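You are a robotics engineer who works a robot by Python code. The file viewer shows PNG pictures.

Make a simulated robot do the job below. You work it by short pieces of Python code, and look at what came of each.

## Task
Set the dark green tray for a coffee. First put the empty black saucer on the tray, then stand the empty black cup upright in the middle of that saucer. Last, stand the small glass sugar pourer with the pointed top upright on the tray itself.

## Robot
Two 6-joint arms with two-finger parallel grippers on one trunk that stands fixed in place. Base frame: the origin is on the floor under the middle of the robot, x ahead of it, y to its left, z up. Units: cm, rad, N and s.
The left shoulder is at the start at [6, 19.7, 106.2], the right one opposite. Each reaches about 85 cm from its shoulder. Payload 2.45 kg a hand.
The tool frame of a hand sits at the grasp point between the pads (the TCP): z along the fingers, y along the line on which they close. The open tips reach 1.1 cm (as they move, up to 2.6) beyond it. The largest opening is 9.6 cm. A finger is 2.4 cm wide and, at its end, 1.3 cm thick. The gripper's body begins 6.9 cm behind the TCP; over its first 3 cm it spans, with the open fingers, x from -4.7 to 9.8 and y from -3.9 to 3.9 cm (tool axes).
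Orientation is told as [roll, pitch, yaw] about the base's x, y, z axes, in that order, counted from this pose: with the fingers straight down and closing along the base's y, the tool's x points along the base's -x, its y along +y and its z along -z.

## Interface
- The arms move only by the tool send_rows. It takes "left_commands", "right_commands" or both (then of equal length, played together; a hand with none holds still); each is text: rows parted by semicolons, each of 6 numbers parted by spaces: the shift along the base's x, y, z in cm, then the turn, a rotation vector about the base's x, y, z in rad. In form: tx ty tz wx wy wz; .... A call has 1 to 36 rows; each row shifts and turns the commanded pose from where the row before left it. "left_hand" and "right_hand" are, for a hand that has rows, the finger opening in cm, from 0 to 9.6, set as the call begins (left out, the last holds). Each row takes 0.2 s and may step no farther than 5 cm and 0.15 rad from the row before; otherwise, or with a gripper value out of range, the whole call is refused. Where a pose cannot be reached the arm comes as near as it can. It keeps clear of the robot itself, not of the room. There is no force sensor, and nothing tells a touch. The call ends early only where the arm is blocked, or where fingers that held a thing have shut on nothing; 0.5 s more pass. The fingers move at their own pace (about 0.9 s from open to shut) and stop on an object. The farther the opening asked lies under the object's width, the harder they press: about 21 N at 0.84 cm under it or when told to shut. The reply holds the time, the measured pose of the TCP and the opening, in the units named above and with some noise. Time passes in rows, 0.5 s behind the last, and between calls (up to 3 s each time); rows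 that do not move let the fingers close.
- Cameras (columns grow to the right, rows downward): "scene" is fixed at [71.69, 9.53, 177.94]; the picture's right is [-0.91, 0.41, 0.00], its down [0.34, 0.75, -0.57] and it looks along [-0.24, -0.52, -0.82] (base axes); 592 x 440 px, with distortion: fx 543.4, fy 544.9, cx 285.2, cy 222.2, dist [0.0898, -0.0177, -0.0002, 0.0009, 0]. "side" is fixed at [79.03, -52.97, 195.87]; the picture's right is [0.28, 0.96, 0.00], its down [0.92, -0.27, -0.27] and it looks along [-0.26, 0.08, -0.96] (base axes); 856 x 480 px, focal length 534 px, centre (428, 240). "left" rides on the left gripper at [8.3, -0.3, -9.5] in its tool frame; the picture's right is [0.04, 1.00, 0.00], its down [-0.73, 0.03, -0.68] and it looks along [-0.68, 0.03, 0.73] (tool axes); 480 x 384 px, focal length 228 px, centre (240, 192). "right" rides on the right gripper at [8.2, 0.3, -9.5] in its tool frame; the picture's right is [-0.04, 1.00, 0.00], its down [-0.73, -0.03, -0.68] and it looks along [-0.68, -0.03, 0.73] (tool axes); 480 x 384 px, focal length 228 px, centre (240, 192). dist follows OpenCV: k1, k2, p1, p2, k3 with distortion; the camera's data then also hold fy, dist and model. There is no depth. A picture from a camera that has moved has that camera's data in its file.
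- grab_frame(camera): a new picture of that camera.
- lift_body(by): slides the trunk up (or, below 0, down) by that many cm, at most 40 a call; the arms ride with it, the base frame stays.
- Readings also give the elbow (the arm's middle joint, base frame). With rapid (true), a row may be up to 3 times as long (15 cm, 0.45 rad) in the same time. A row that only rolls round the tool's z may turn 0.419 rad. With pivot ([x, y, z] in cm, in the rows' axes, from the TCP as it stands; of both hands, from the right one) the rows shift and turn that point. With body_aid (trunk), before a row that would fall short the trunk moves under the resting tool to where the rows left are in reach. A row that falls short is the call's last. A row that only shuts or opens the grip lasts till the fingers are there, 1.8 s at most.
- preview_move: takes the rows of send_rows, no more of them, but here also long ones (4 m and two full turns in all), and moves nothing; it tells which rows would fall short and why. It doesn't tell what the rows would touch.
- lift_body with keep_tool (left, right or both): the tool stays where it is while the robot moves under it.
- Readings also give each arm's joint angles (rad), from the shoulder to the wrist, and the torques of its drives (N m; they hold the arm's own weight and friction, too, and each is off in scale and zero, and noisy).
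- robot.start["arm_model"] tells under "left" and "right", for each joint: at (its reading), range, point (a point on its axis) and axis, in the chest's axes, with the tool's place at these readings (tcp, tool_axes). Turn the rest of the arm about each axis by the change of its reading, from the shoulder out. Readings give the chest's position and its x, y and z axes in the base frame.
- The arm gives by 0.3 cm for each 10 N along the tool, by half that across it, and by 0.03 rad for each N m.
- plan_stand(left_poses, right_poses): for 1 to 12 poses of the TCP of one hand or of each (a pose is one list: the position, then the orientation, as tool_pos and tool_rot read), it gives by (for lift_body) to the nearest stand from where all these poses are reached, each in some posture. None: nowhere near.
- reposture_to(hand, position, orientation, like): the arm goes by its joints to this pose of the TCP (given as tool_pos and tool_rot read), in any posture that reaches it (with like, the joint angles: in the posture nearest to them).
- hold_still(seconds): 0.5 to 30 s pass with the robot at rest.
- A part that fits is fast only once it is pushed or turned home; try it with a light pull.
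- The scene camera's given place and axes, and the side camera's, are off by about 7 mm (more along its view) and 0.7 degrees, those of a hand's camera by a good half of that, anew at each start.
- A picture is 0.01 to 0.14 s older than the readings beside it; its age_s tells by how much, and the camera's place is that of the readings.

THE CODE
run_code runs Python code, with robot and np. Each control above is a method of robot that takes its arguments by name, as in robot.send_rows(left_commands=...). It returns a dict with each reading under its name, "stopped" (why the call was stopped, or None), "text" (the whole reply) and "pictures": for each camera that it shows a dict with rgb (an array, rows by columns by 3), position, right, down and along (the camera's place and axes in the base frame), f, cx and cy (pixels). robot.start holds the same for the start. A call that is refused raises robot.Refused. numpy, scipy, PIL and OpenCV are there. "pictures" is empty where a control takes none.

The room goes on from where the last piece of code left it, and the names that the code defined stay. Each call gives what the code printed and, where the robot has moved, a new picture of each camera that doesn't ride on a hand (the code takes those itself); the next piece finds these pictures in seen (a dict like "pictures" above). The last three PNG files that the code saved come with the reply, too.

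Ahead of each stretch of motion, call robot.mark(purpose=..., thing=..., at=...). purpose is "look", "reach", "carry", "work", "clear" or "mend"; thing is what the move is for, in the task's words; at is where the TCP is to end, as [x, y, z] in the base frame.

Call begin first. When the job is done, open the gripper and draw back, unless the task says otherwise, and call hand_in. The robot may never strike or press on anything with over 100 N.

Request:
begin()

```text
The code runs in /workdir/runs/start0.
clock: 0.0
left_tool_pos: [36.55, -6.25, 119.6]
left_tool_rot: [0.0, 0.0, 0.001]
left_finger_gap: 9.62
left_joint angles: [-0.876, 0.499, 0.0, 1.307, -0.222, 1.607, 0.901]
left_joint torques: [-3.35, -11.74, 0.22, -6.13, 0.01, -0.02, -0.02]
left_elbow: [18.22, 15.43, 137.34]
right_tool_pos: [25.01, -36.01, 116.95]
right_tool_rot: [0.001, 0.001, 0.0]
right_finger_gap: 9.6
right_joint angles: [0.202, -0.377, 0.0, 1.92, -0.342, 1.527, -0.199]
right_joint torques: [-0.62, -2.7, -0.11, -5.67, -0.01, 0.07, 0.03]
right_elbow: [-2.92, -29.18, 137.13]
trunk travel left (down, up): [-53.7, 5.3]
chest position: [0.21, -0.07, 106.05]
chest axes: [[1.0, 0.0, -0.0003], [0.0, 1.0, 0.0], [0.0003, 0.0, 1.0]]
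at 0 s; pictures: scene, side
```

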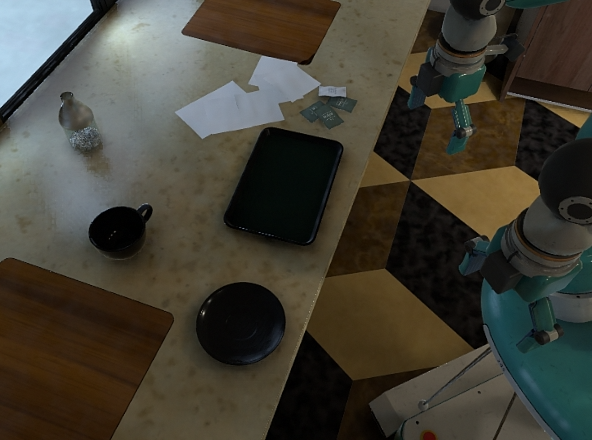

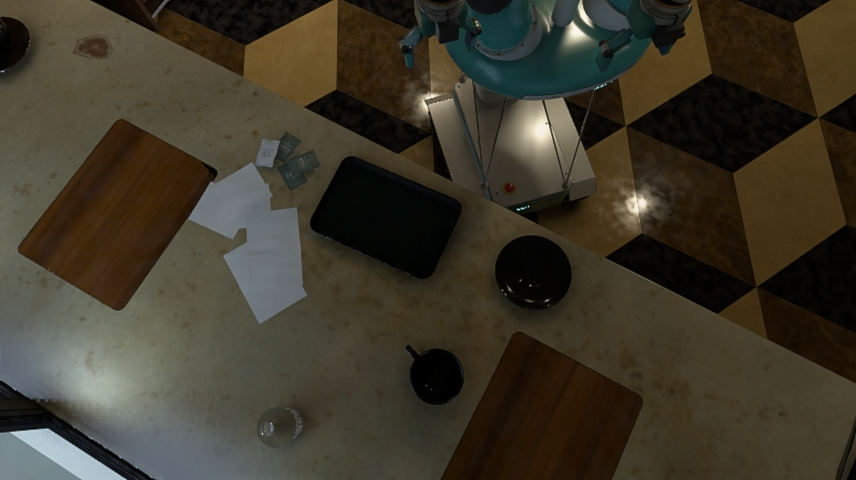

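```python
import cv2, json
from PIL import Image
S=robot.start
print(S.keys())
print(S['text'])
print(S['arm_model'])
P={}
for c in ['scene','side','left','right']:
    r=robot.grab_frame(camera=c)
    P[c]=r['pictures'][c]
    print(c,{k:v for k,v in P[c].items() if k!='rgb'})
def up(img,box,s,gam=0.6):
    x0,y0,x1,y1=box
    a=img[y0:y1,x0:x1].astype(np.float32)/255
    a=cv2.resize(a,None,fx=s,fy=s,interpolation=cv2.INTER_CUBIC).clip(0,1)**gam
    return (a*255).astype(np.uint8)
Image.fromarray(up(P['scene']['rgb'],(40,60,380,390),4)).save('a.png')
Image.fromarray(up(P['side']['rgb'],(240,130,600,470),4)).save('b.png')
Image.fromarray(np.hstack([up(P[c]['rgb'],(0,0,480,384),2) for c in ['left','right']])).save('c.png')
```

```text
dict_keys(['stopped', 'text', 'clock', 'left_tool_pos', 'left_tool_rot', 'left_finger_gap', 'left_joint angles', 'left_joint torques', 'left_elbow', 'right_tool_pos', 'right_tool_rot', 'right_finger_gap', 'right_joint angles', 'right_joint torques', 'right_elbow', 'trunk travel left (down, up)', 'chest position', 'chest axes', 'pictures', 'arm_model'])
clock: 0.0
left_tool_pos: [36.55, -6.25, 119.6]
left_tool_rot: [0.0, 0.0, 0.001]
left_finger_gap: 9.62
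left_joint angles: [-0.876, 0.499, 0.0, 1.307, -0.222, 1.607, 0.901]
left_joint torques: [-3.35, -11.74, 0.22, -6.13, 0.01, -0.02, -0.02]
left_elbow: [18.22, 15.43, 137.34]
right_tool_pos: [25.01, -36.01, 116.95]
right_tool_rot: [0.001, 0.001, 0.0]
right_finger_gap: 9.6
right_joint angles: [0.202, -0.377, 0.0, 1.92, -0.342, 1.527, -0.199]
right_joint torques: [-0.62, -2.7, -0.11, -5.67, -0.01, 0.07, 0.03]
right_elbow: [-2.92, -29.18, 137.13]
trunk travel left (down, up): [-53.7, 5.3]
chest position: [0.21, -0.07, 106.05]
chest axes: [[1.0, 0.0, -0.0003], [0.0, 1.0, 0.0], [0.0003, 0.0, 1.0]]
{'left': {'at': [-0.87685, 0.49829, 0.0, 1.3069, -0.22166, 1.6078, 0.90042], 'range': [[-2.25147, 2.25147], [-1.46608, 2.05949], [0.0, 0.0], [0.03491, 2.56563], [-2.86234, 2.86234], [-2.00713, 2.00713], [-3.00197, 3.00197]], 'point': [[5.97, 14.3, -14.7], [5.97, 19.72, 0.15], [9.04, 19.28, 9.7], [18.19, 15.42, 31.23], [24.39, 8.87, 35.04], [36.46, -6.3, 35.78], [36.47, -6.3, 28.78]], 'axis': [[-0.0003, 0.3429, 0.9394], [0.7688, 0.6008, -0.2191], [0.0, 0.0, 0.0], [0.7688, 0.6008, -0.2191], [-0.6221, 0.782, -0.0384], [0.7826, 0.6225, 0.0007], [-0.0014, 0.0007, 1.0]], 'slides': [False, False, False, False, False, False, False], 'tcp': [36.49, -6.31, 13.62], 'tool_axes': [[-1.0, -0.0017, -0.0014], [-0.0017, 1.0, -0.0007], [0.0014, -0.0007, -1.0]]}, 'right': {'at': [0.20211, -0.37629, 0.0, 1.92039, -0.34278, 1.52716, -0.19914], 'range': [[-2.25147, 2.25147], [-1.46608, 2.05949], [0.0, 0.0], [0.03491, 2.56563], [-2.86234, 2.86234], [-2.00713, 2.00713], [-3.00197, 3.00197]], 'point': [[5.97, -14.29, -14.7], [5.97, -19.72, 0.15], [2.35, -22.22, 9.18], [-2.86, -29.14, 31.24], [5.98, -32.14, 34.19], [24.98, -35.98, 33.34], [24.98, -35.98, 26.34]], 'axis': [[0.0003, 0.3429, -0.9394], [0.2006, 0.9203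, 0.336], [0.0, 0.0, 0.0], [0.2006, 0.9203, 0.336], [0.9793, -0.1976, -0.0434], [0.1978, 0.9802, 0.0002], [0.0003, 0.0001, -1.0]], 'slides': [False, False, False, False, False, False, False], 'tcp': [24.99, -35.97, 11.18], 'tool_axes': [[-1.0, -0.0001, -0.0003], [-0.0001, 1.0, 0.0001], [0.0003, 0.0001, -1.0]]}}
scene {'position': array([ 71.69,   9.53, 177.94]), 'right': array([-0.912 ,  0.4103,  0.    ]), 'down': array([ 0.3357,  0.7462, -0.5749]), 'along': array([-0.2359, -0.5242, -0.8183]), 'f': 543.4, 'cx': 285.2, 'cy': 222.2, 'fy': 544.9, 'dist': array([ 0.0898, -0.0177, -0.0002,  0.0009,  0.    ]), 'model': 'radial', 'age_s': 0.115}
side {'position': array([ 79.03, -52.97, 195.87]), 'right': array([0.2801, 0.96  , 0.    ]), 'down': array([ 0.9235, -0.2694, -0.2732]), 'along': array([-0.2623,  0.0765, -0.962 ]), 'f': 534.2, 'cx': 428.0, 'cy': 240.0, 'age_s': 0.099}
left {'position': array([ 28.33,  -6.73, 128.81]), 'right': array([-0.0418,  0.9991, -0.001 ]), 'down': array([0.7324, 0.0314, 0.6802]), 'along': array([ 0.6796,  0.0276, -0.733 ]), 'f': 228.5, 'cx': 240.0, 'cy': 192.0, 'age_s': 0.105}
right {'position': array([ 16.8 , -35.76, 126.42]), 'right': array([3.910e-02, 9.992e-01, 4.000e-04]), 'down': array([ 0.7338, -0.029 ,  0.6787]), 'along': array([ 0.6782, -0.0263, -0.7344]), 'f': 228.5, 'cx': 240.0, 'cy': 192.0, 'age_s': 0.101}
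at 0 s; pictures: a.png, b.png, c.png
```

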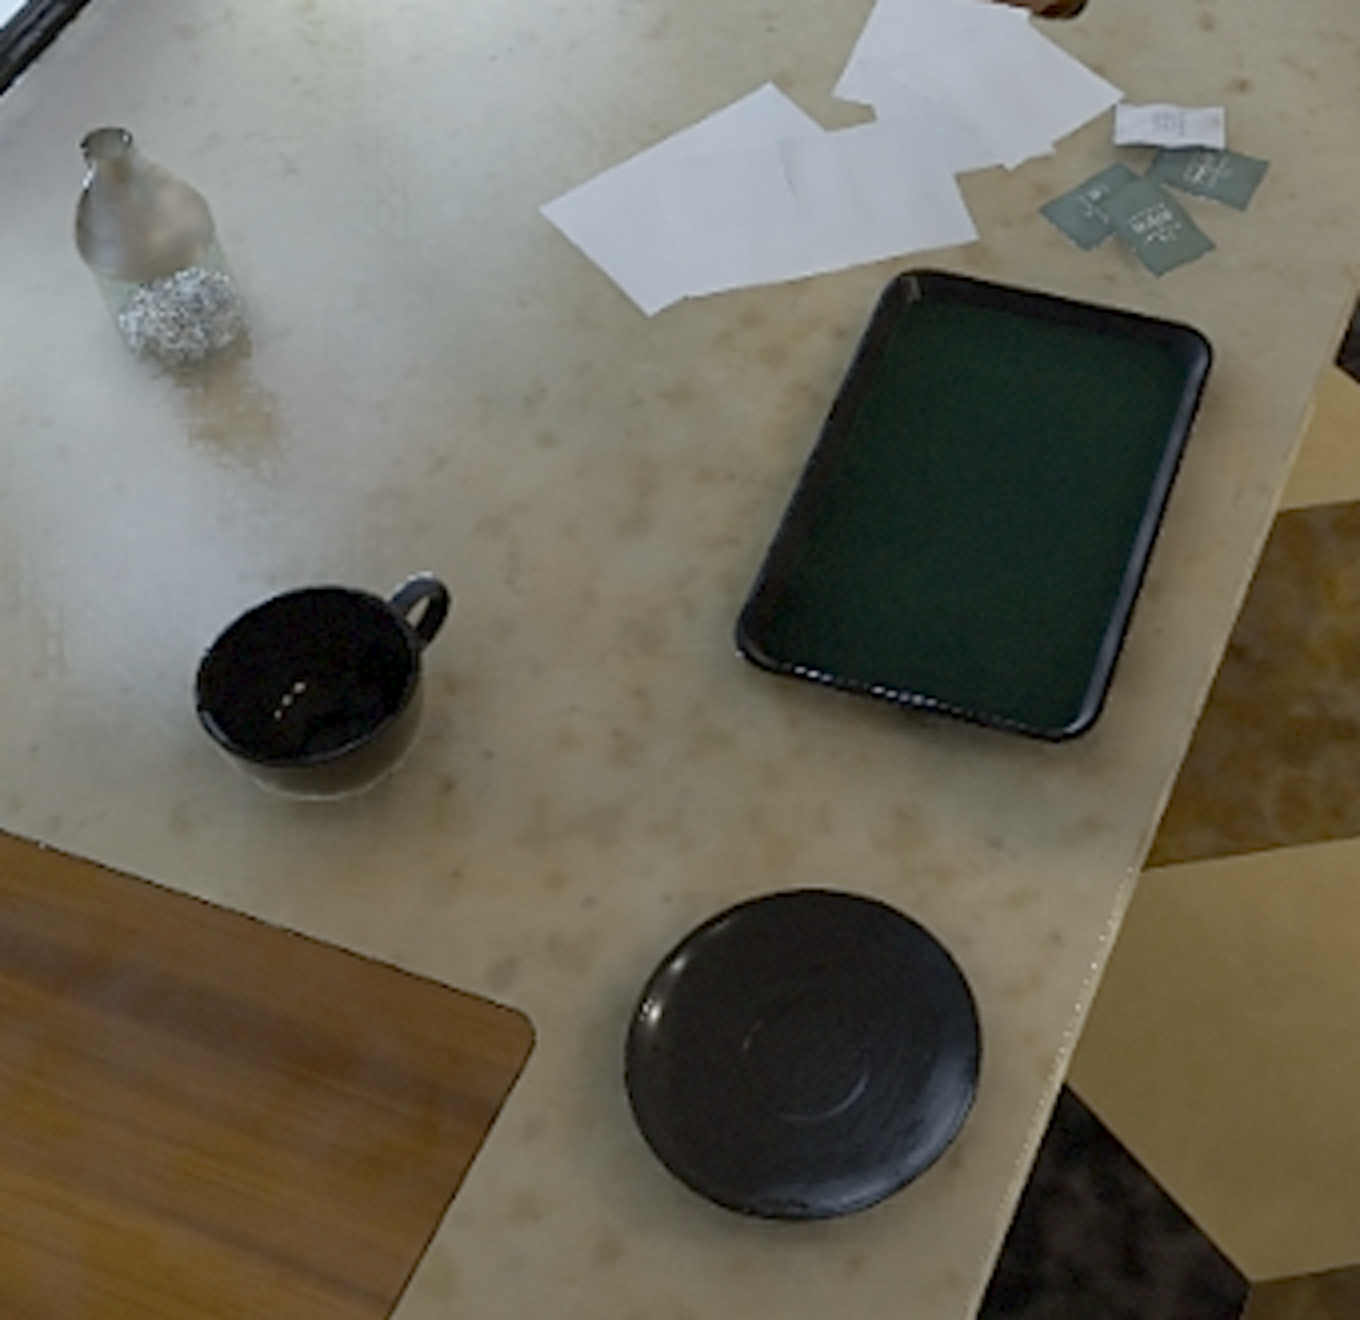

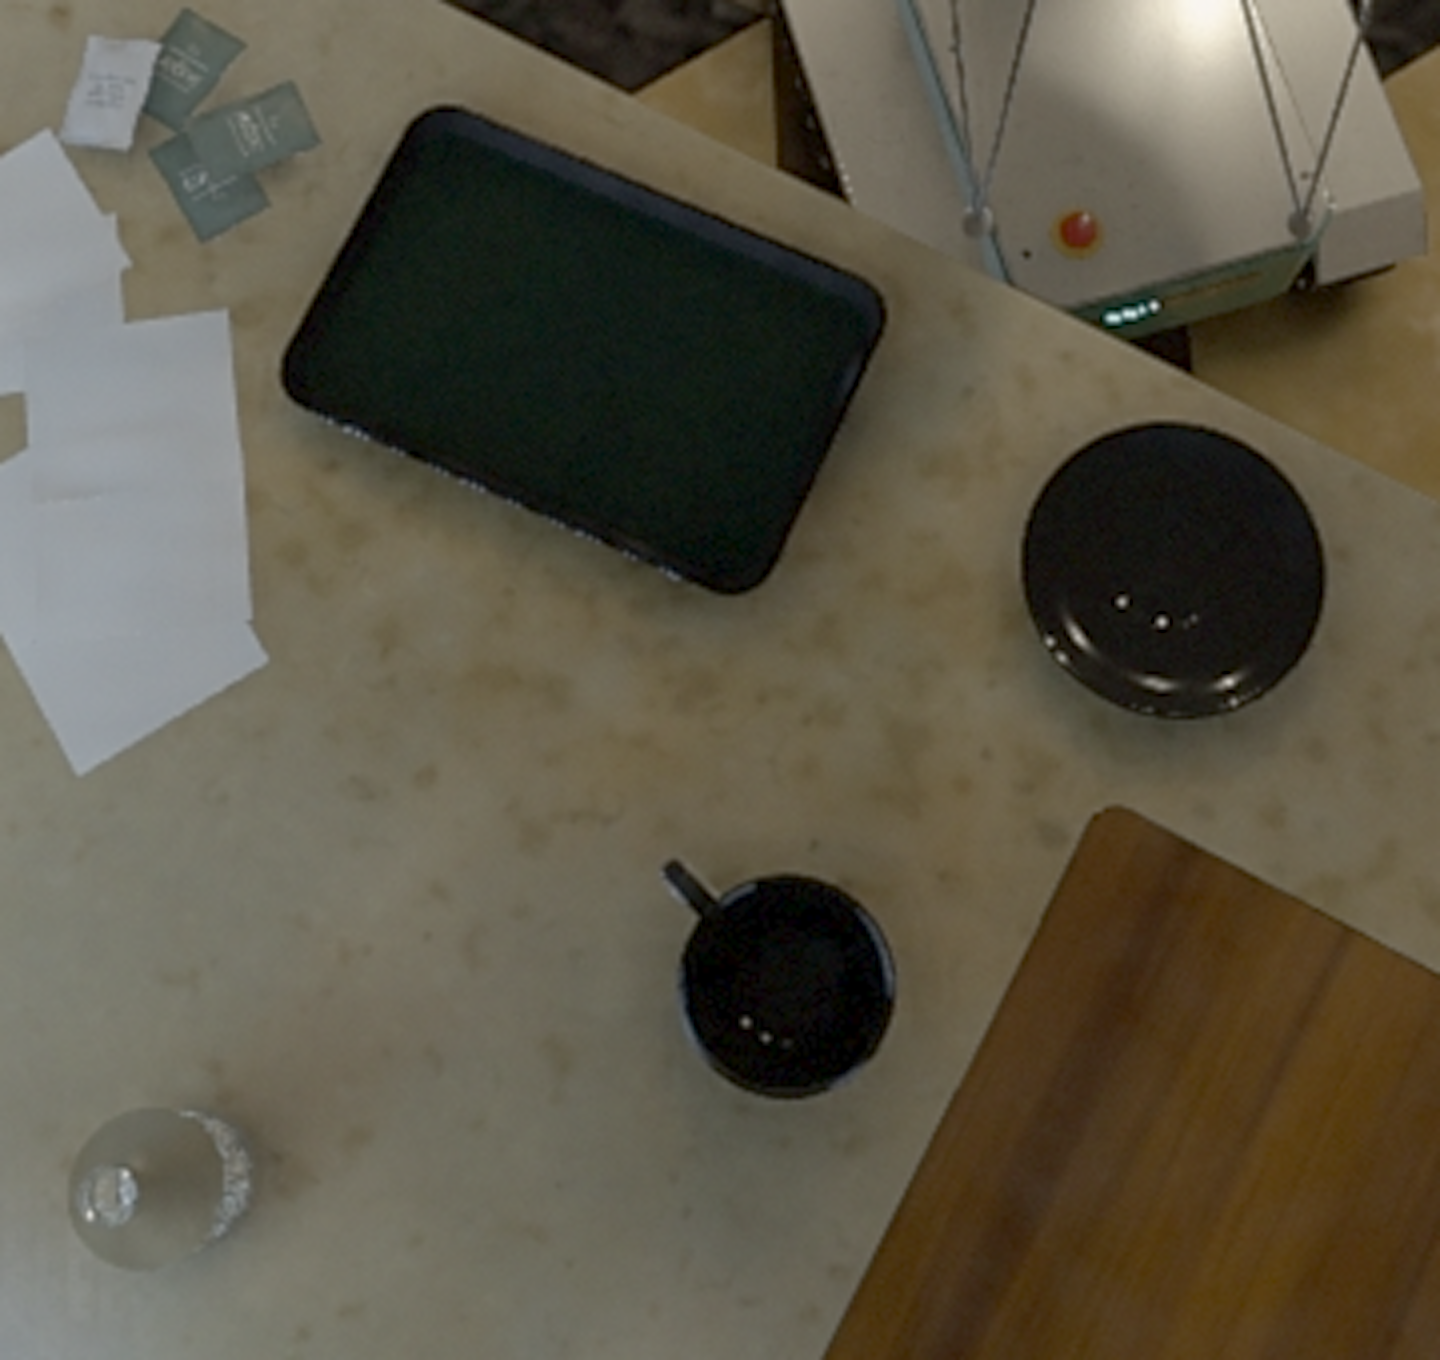

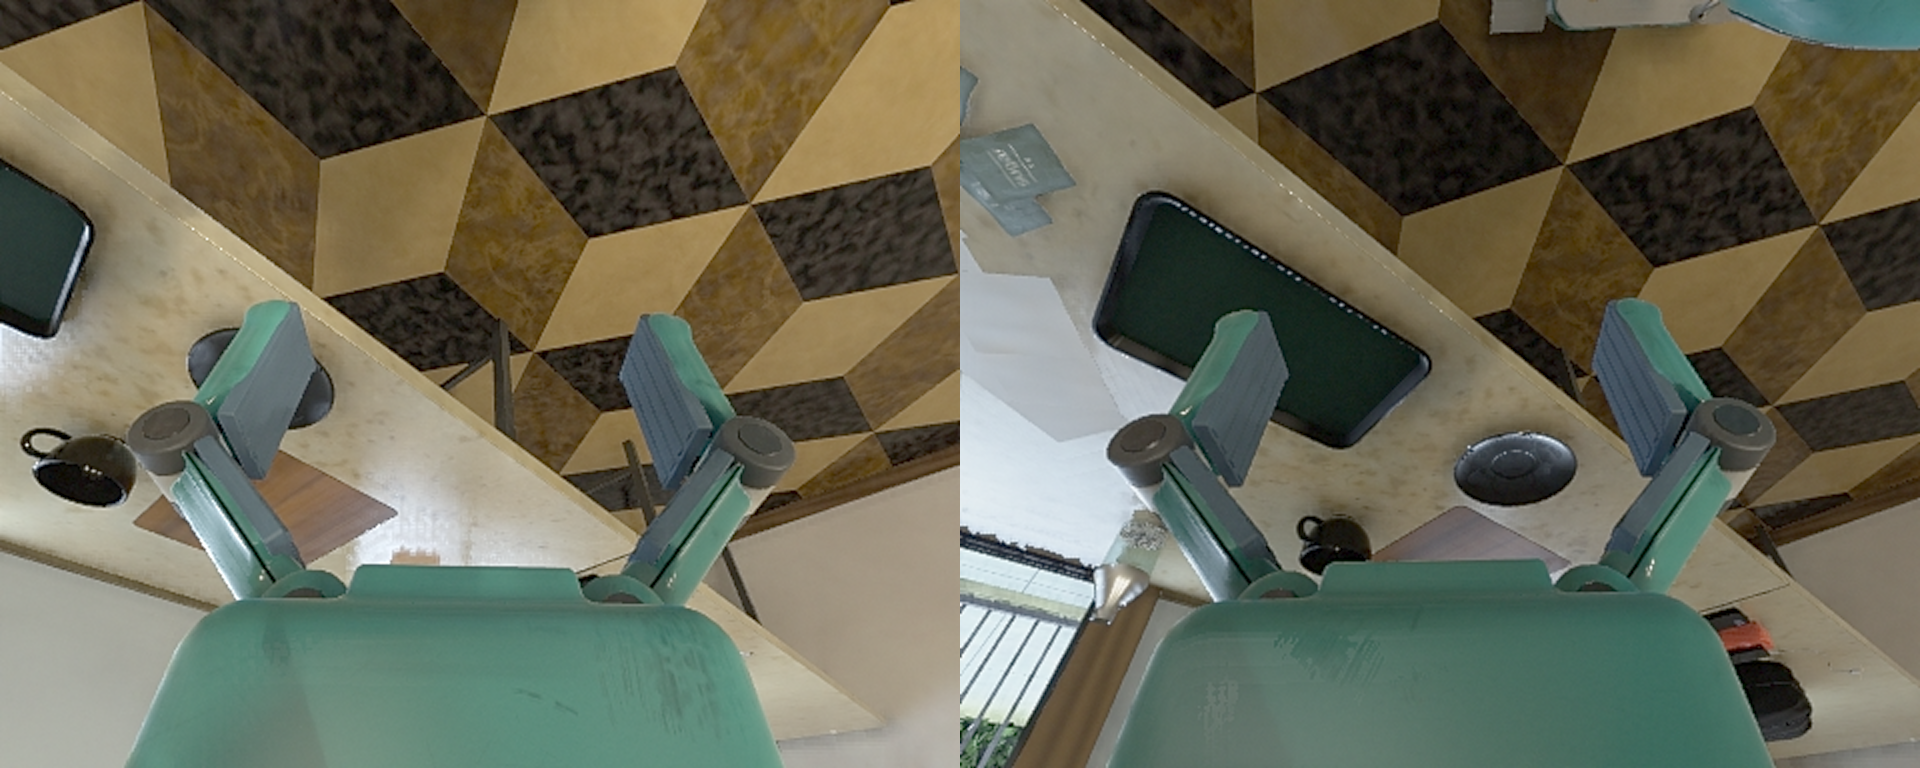

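```python
from scipy.spatial.transform import Rotation as R
from scipy.optimize import least_squares
def ray(c,uv):
    uv=np.atleast_2d(np.array(uv,float))
    if 'dist' in c:
        K=np.array([[c['f'],0,c['cx']],[0,c['fy'],c['cy']],[0,0,1]])
        n=cv2.undistortPoints(uv.reshape(-1,1,2),K,np.array(c['dist'])).reshape(-1,2)
    else:
        n=(uv-[c['cx'],c['cy']])/c['f']
    d=n[:,:1]*c['right']+n[:,1:]*c['down']+c['along']
    return d/np.linalg.norm(d,axis=1,keepdims=True)
def proj(c,X):
    X=np.atleast_2d(np.array(X,float))-c['position']
    x=X@c['right']/(X@c['along']);y=X@c['down']/(X@c['along'])
    if 'dist' in c:
        k1,k2,p1,p2,k3=c['dist'];r2=x*x+y*y
        f=1+k1*r2+k2*r2**2+k3*r2**3
        x,y=x*f+2*p1*x*y+p2*(r2+2*x*x),y*f+p1*(r2+2*y*y)+2*p2*x*y
    return np.stack([c['f']*x+c['cx'],c.get('fy',c['f'])*y+c['cy']],1)
def onz(c,uv,z):
    d=ray(c,uv);return c['position']+d*((z-c['position'][2])/d[:,2:])
def tri(obs):
    A=np.zeros((3,3));b=np.zeros(3)
    for c,uv in obs:
        d=ray(c,uv)[0];M=np.eye(3)-np.outer(d,d);A+=M;b+=M@c['position']
    X=np.linalg.solve(A,b)
    return X,[np.round(proj(c,X)[0]-uv,1) for c,uv in obs]
def un(p,o,s): return (np.array(p,float)+.5)/s-.5+np.array(o)
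pairs=[((541,209),(80,775)),((650,316),(268,660)),((977,237),(227,310)),((1158,276),(320,145)),((1086,250),(269,206)),((1041,210),(202,241)),((1269,162),(186,8)),((1244,210),(246,45)),((530,1020),(1110,806))]
np.set_printoptions(precision=2,suppress=True,linewidth=150)
for a,b in pairs:
    print(tri([(P['scene'],un(a,(40,60),4)),(P['side'],un(b,(240,130),4))]))
def avg(c,n=8):
    L=[robot.grab_frame(camera=c)['pictures'][c] for i in range(n)]
    o=dict(L[-1]);o['rgb']=np.mean([l['rgb'].astype(np.float32) for l in L],0)
    for k in ['position','right','down','along']: o[k]=np.mean([l[k] for l in L],0)
    return o
for c in P: P[c]=avg(c)
Image.fromarray(up(P['right']['rgb'],(0,0,480,384),3.5)).save('a.png')
Image.fromarray(up(P['left']['rgb'],(0,0,480,384),3.5)).save('b.png')
Image.fromarray(up(P['side']['rgb'],(0,0,856,480),2)).save('c.png')
```

```text
(array([ 57.9 , -79.99,  94.75]), [array([-1.4,  0.8]), array([-0.6, -1.8])])
(array([ 55.07, -70.29,  94.65]), [array([-1.2,  0.7]), array([-0.5, -1.4])])
(array([ 37.26, -68.31,  94.92]), [array([-1.1,  0.8]), array([-0.4, -1.5])])
(array([ 29.72, -61.82,  94.8 ]), [array([-1.4,  1. ]), array([-0.5, -1.7])])
(array([ 32.35, -65.06,  94.88]), [array([-1.2,  0.9]), array([-0.4, -1.5])])
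(array([ 33.29, -68.72,  94.94]), [array([-1.2,  0.8]), array([-0.4, -1.5])])
(array([ 20.43, -66.74,  95.1 ]), [array([-1.1,  0.9]), array([-0.4, -1.5])])
(array([ 23.27, -64.22,  94.89]), [array([-1.1,  0.8]), array([-0.4, -1.4])])
(array([ 72.89, -34.01,  95.41]), [array([-2. ,  1.1]), array([-0.8, -1.8])])
at 0 s; pictures: a.png, b.png, c.png
```

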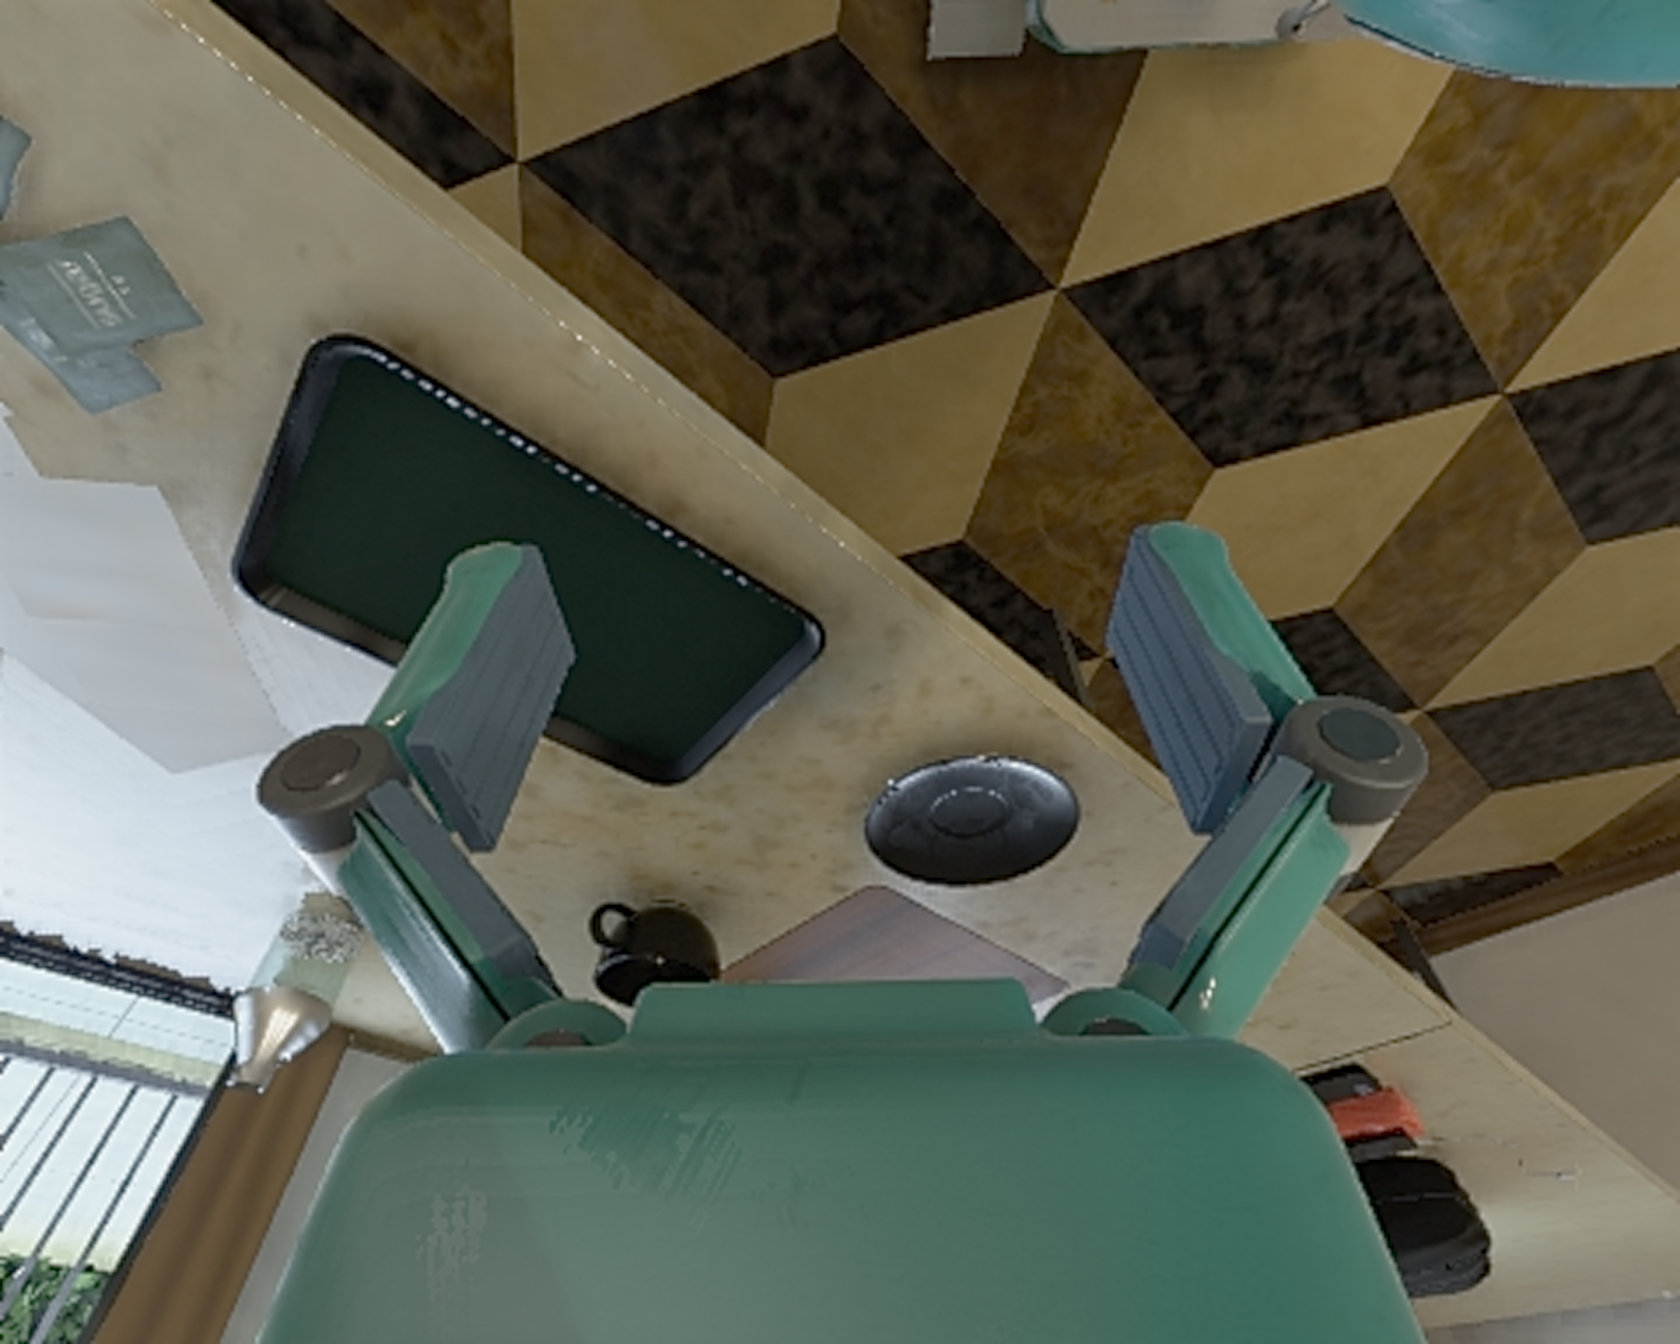

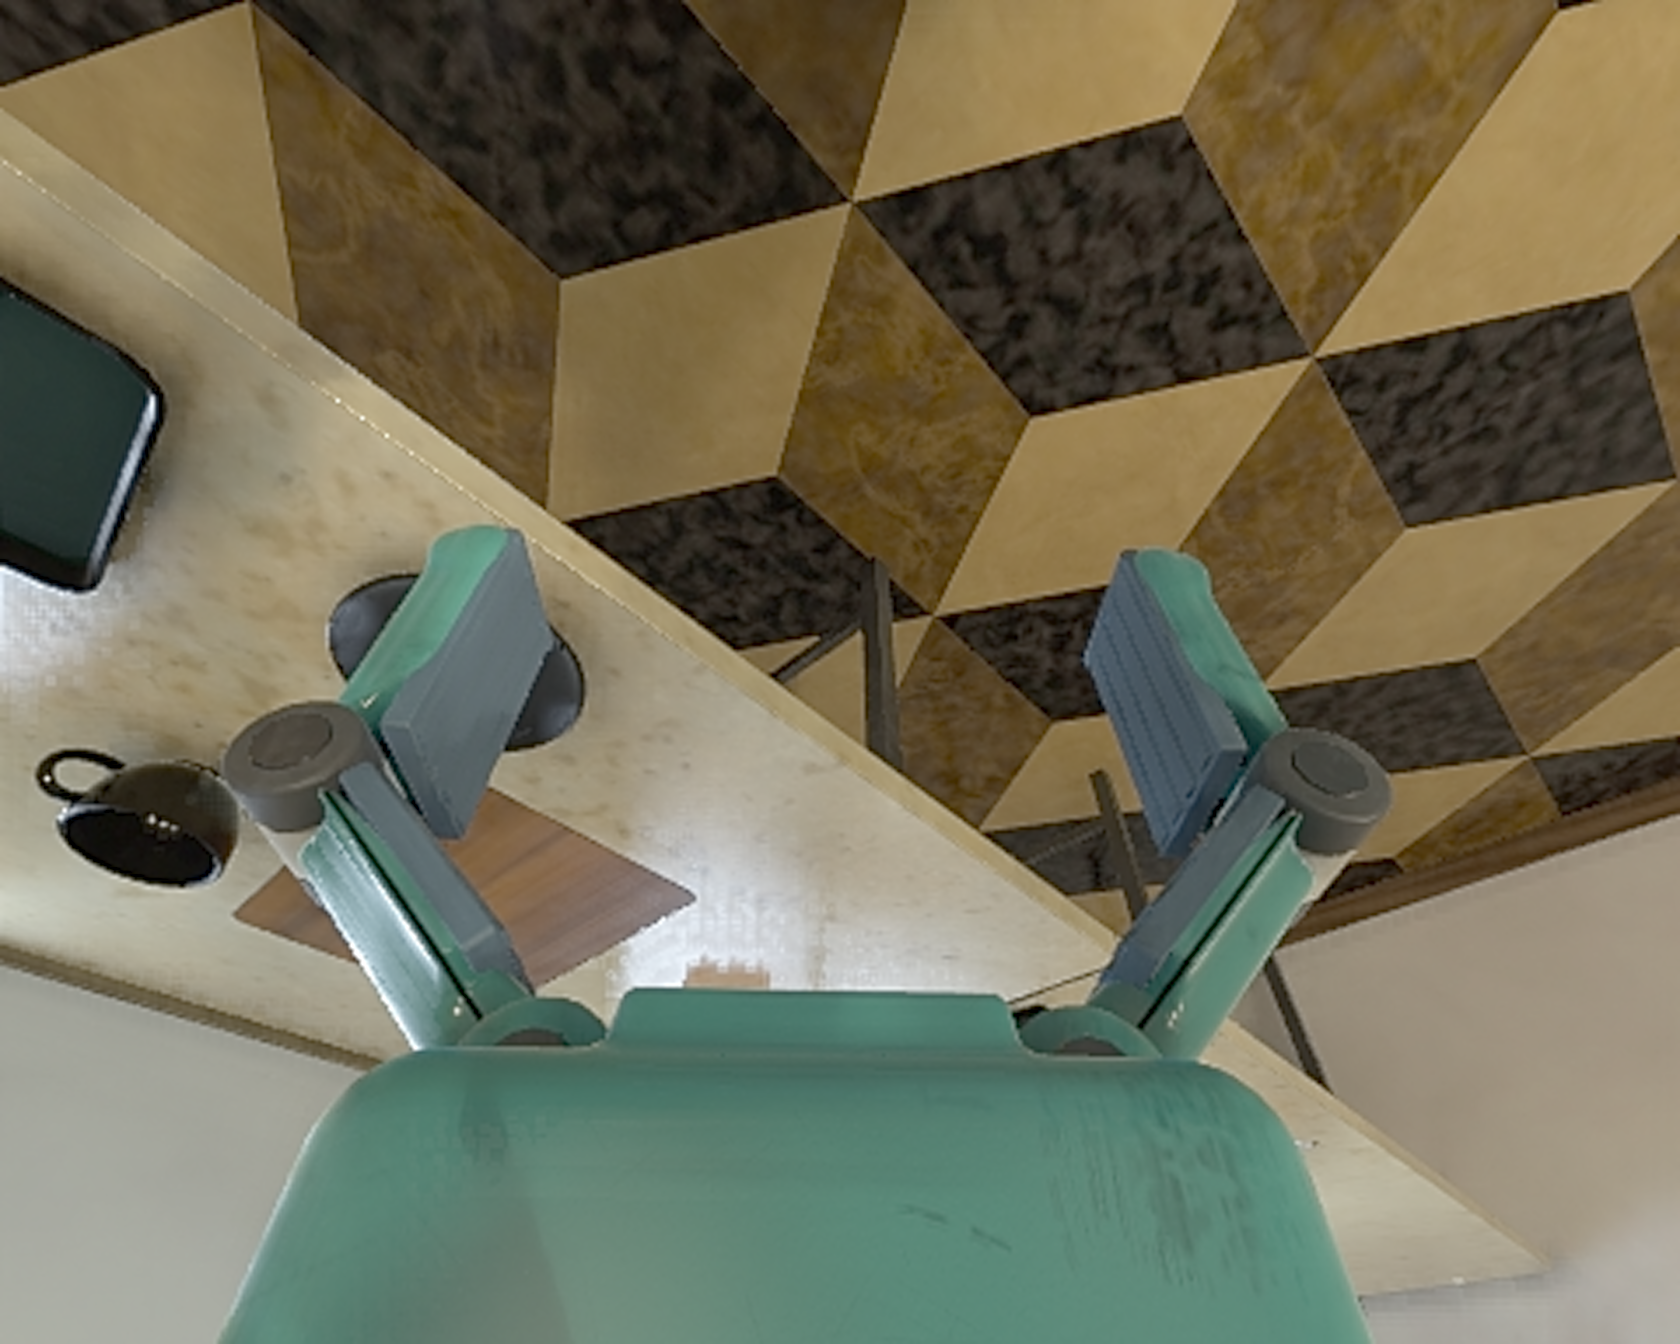

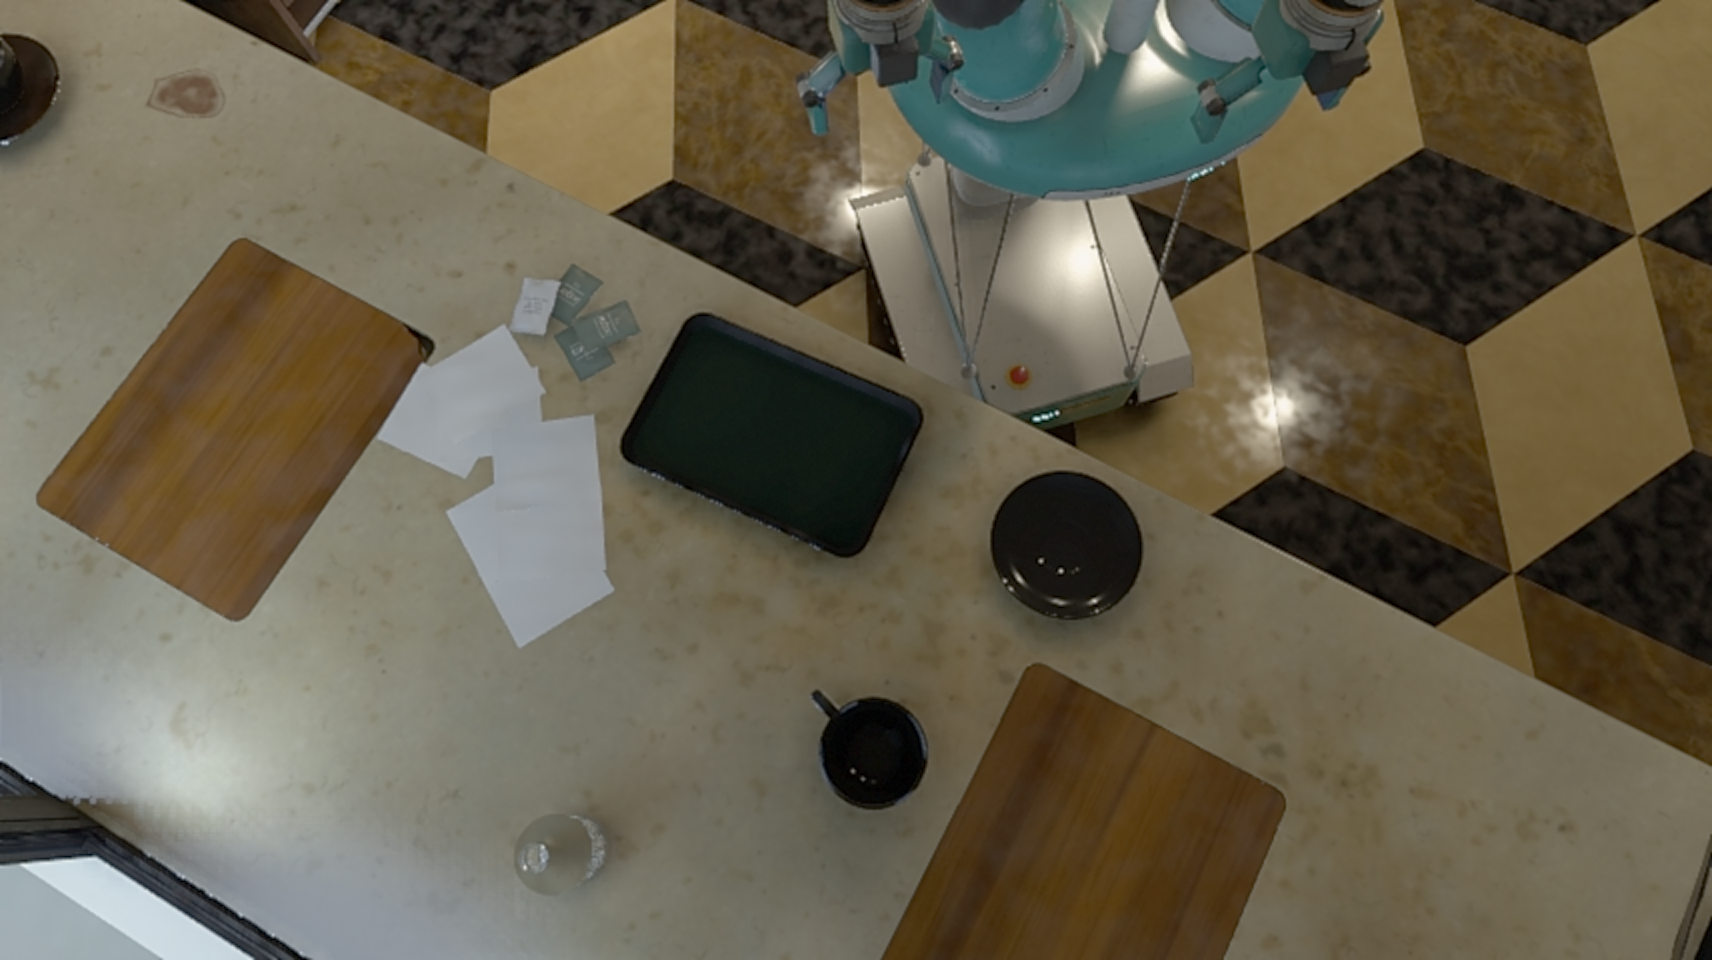

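```python
fl={'right':[un(p,(0,0),3.5) for p in [(519,161),(1058,288),(1503,393),(836,34),(1389,186),(777,378),(1216,467),(966,539),(1586,547),(1334,608),(1421,711),(1493,790),(1653,666)]],
'left':[un(p,(0,0),3.5) for p in [(852,202),(1311,357),(561,279),(1030,417),(778,477),(1184,115),(1630,291),(1408,526),(933,616),(1477,659),(1527,757),(250,2)]],
'side':[un(p,(0,0),2) for p in [(1253,252),(1638,235),(1513,573),(1467,346),(1424,147),(1285,466),(1694,450),(674,181),(863,268),(489,91),(1588,45)]],
'scene':[np.array(p,float) for p in [(411,180),(387,269),(352,380),(432,108),(527,101),(516,166)]]}
for c in fl: print(c);print(onz(P[c],fl[c],0)[:,:2].T)
Image.fromarray(up(P['scene']['rgb'],(0,0,592,440),3)).save('a.png')
```

```text
right
[[ 37.61  56.74  75.78  25.85  45.21  68.67  87.33 100.43 106.79 119.67 150.26 179.49 138.28]
 [-80.13  -4.97  69.68 -36.72  38.68 -48.06  26.72 -15.73 100.82  58.98  89.69 120.28 133.02]]
left
[[ 56.44  75.28  68.52  87.25 100.36  44.37  63.4  105.58 130.87 137.7  168.38  37.8 ]
 [ -4.17  70.62 -47.5   27.58 -15.19  39.52 114.64 102.72  16.33 135.09 165.81 -79.62]]
side
[[  1.89  20.3   77.    32.89 -10.73  45.82  64.85 -46.85 -16.84 -78.89 -23.89]
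 [ 53.33 130.13  74.82  86.18  96.83  42.11 118.78 -55.62 -23.64 -88.29 141.28]]
scene
[[ -36.73   -5.7    26.35  -68.1  -109.62  -80.67]
 [-102.48  -69.2   -37.51 -135.37 -120.89  -90.8 ]]
at 0 s; pictures: a.png
```

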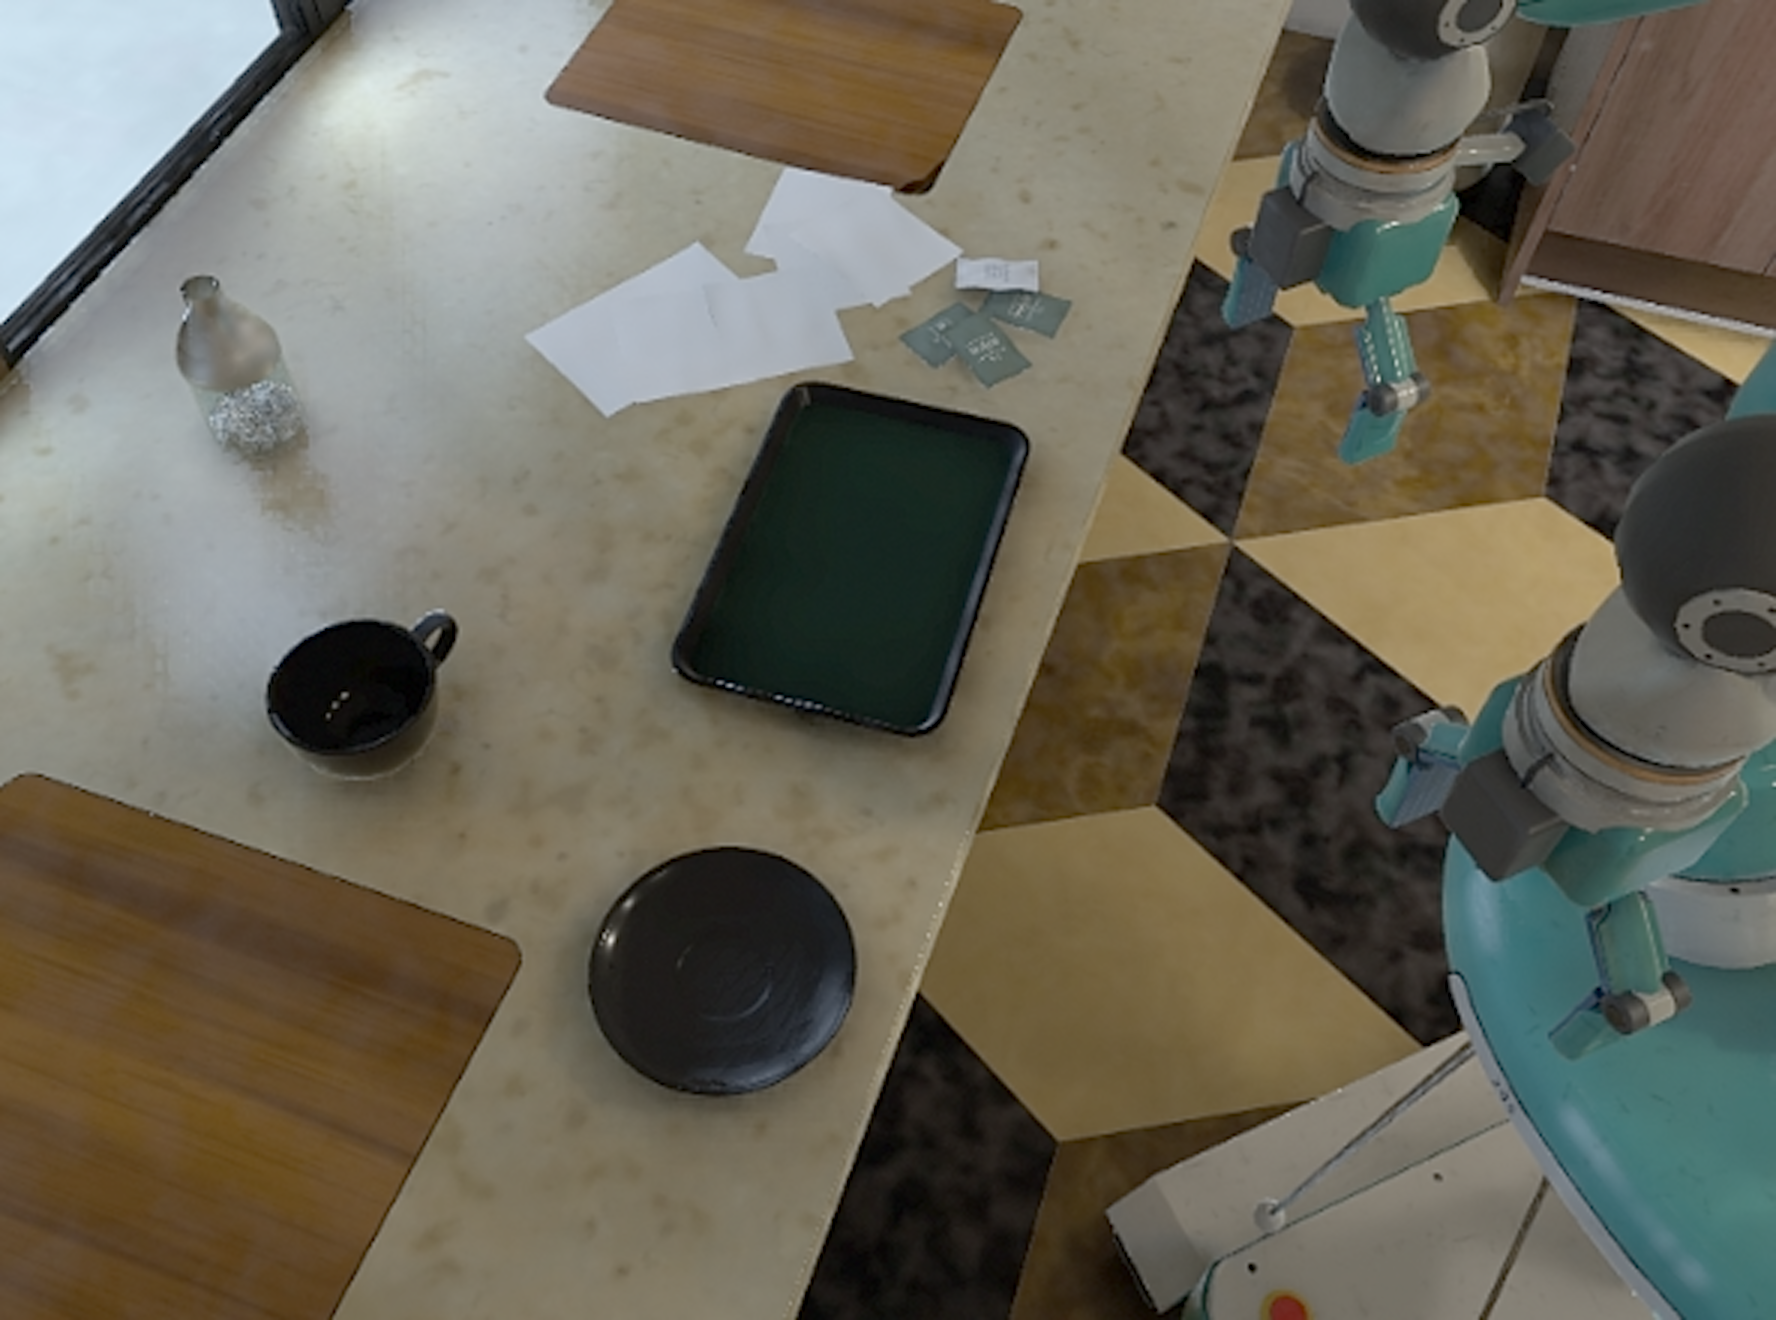

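```python
from scipy.ndimage import map_coordinates, gaussian_filter1d
fl['scene']=[un(p,(0,0),3) for p in [(1232,541),(1157,806),(1058,1141),(1295,326),(1546,497)]]
def radial_edges(c,pts_fn,n=72,w=3,sign=1,thr=8):
    g=c['rgb'].astype(float).mean(2)
    t=np.linspace(0,2*np.pi,n,endpoint=False)
    p=pts_fn(t);q=pts_fn(t+1e-3);tg=q-p;nr=np.stack([tg[:,1],-tg[:,0]],1);nr/=np.linalg.norm(nr,axis=1,keepdims=True)
    if np.mean(np.sum(nr*(p-p.mean(0)),1))<0:nr=-nr
    out=[]
    s=np.arange(-w,w+.01,.1)
    for a,b in zip(p,nr):
        l=a+s[:,None]*b
        v=map_coordinates(g,[l[:,1],l[:,0]],order=1,mode='nearest')
        d=sign*gaussian_filter1d(v,5,order=1)*10
        i=np.argmax(d)
        if d[i]>thr and 2<i<len(s)-3: out.append(l[i])
    return np.array(out)
def circ(C,r):return lambda t:np.array(C)+r*np.stack([np.cos(t),np.sin(t),0*t],1)
X,e=tri([(P['scene'],un((803,1054),(40,60),4)),(P['side'],un((1173,570),(240,130),4))]);print(X,e)
def ell(cx,cy,a,b,ang=0):
    return lambda t:np.array([cx,cy])+np.stack([a*np.cos(t),b*np.sin(t)],1)@np.array([[np.cos(ang),np.sin(ang)],[-np.sin(ang),np.cos(ang)]])
SE={}
for c in ['scene','side','right']:
    SE[c]=radial_edges(P[c],lambda t:proj(P[c],circ(X,7.1)(t)),w=5)
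SE['left']=np.array([un(p,(0,0),3.5) for p in [(400,574),(370,581),(345,597),(328,630),(333,660),(560,640),(578,668),(584,697),(574,724),(548,743),(515,750)]])
def show(c,box,s,pts=[],curves=[],gam=.6):
    im=up(c['rgb'],box,s,gam).copy()
    f=lambda p:((np.array(p)-box[:2]+.5)*s-.5)
    for cv in curves: cv2.polylines(im,[np.round(f(cv)*16).astype(np.int32)],False,(0,255,255),1,cv2.LINE_AA,4)
    for p in pts: cv2.circle(im,tuple(np.round(f(p)).astype(int).tolist()),2,(255,0,0),-1)
    return im
def around(c,X,h):
    u=proj(c,X)[0].astype(int);H,W=c['rgb'].shape[:2]
    x0=int(np.clip(u[0]-h,0,W-2*h));y0=int(np.clip(u[1]-h,0,H-2*h));return (x0,y0,x0+2*h,y0+2*h)
ims=[show(P[c],around(P[c],X,55),6,SE[c]) for c in P]
Image.fromarray(np.vstack([np.hstack(ims[:2]),np.hstack(ims[2:])])).save('a.png')
```

```text
[ 63.25 -27.62  96.12] [array([-1.7,  1. ]), array([-0.6, -1.5])]
at 0 s; pictures: a.png
```

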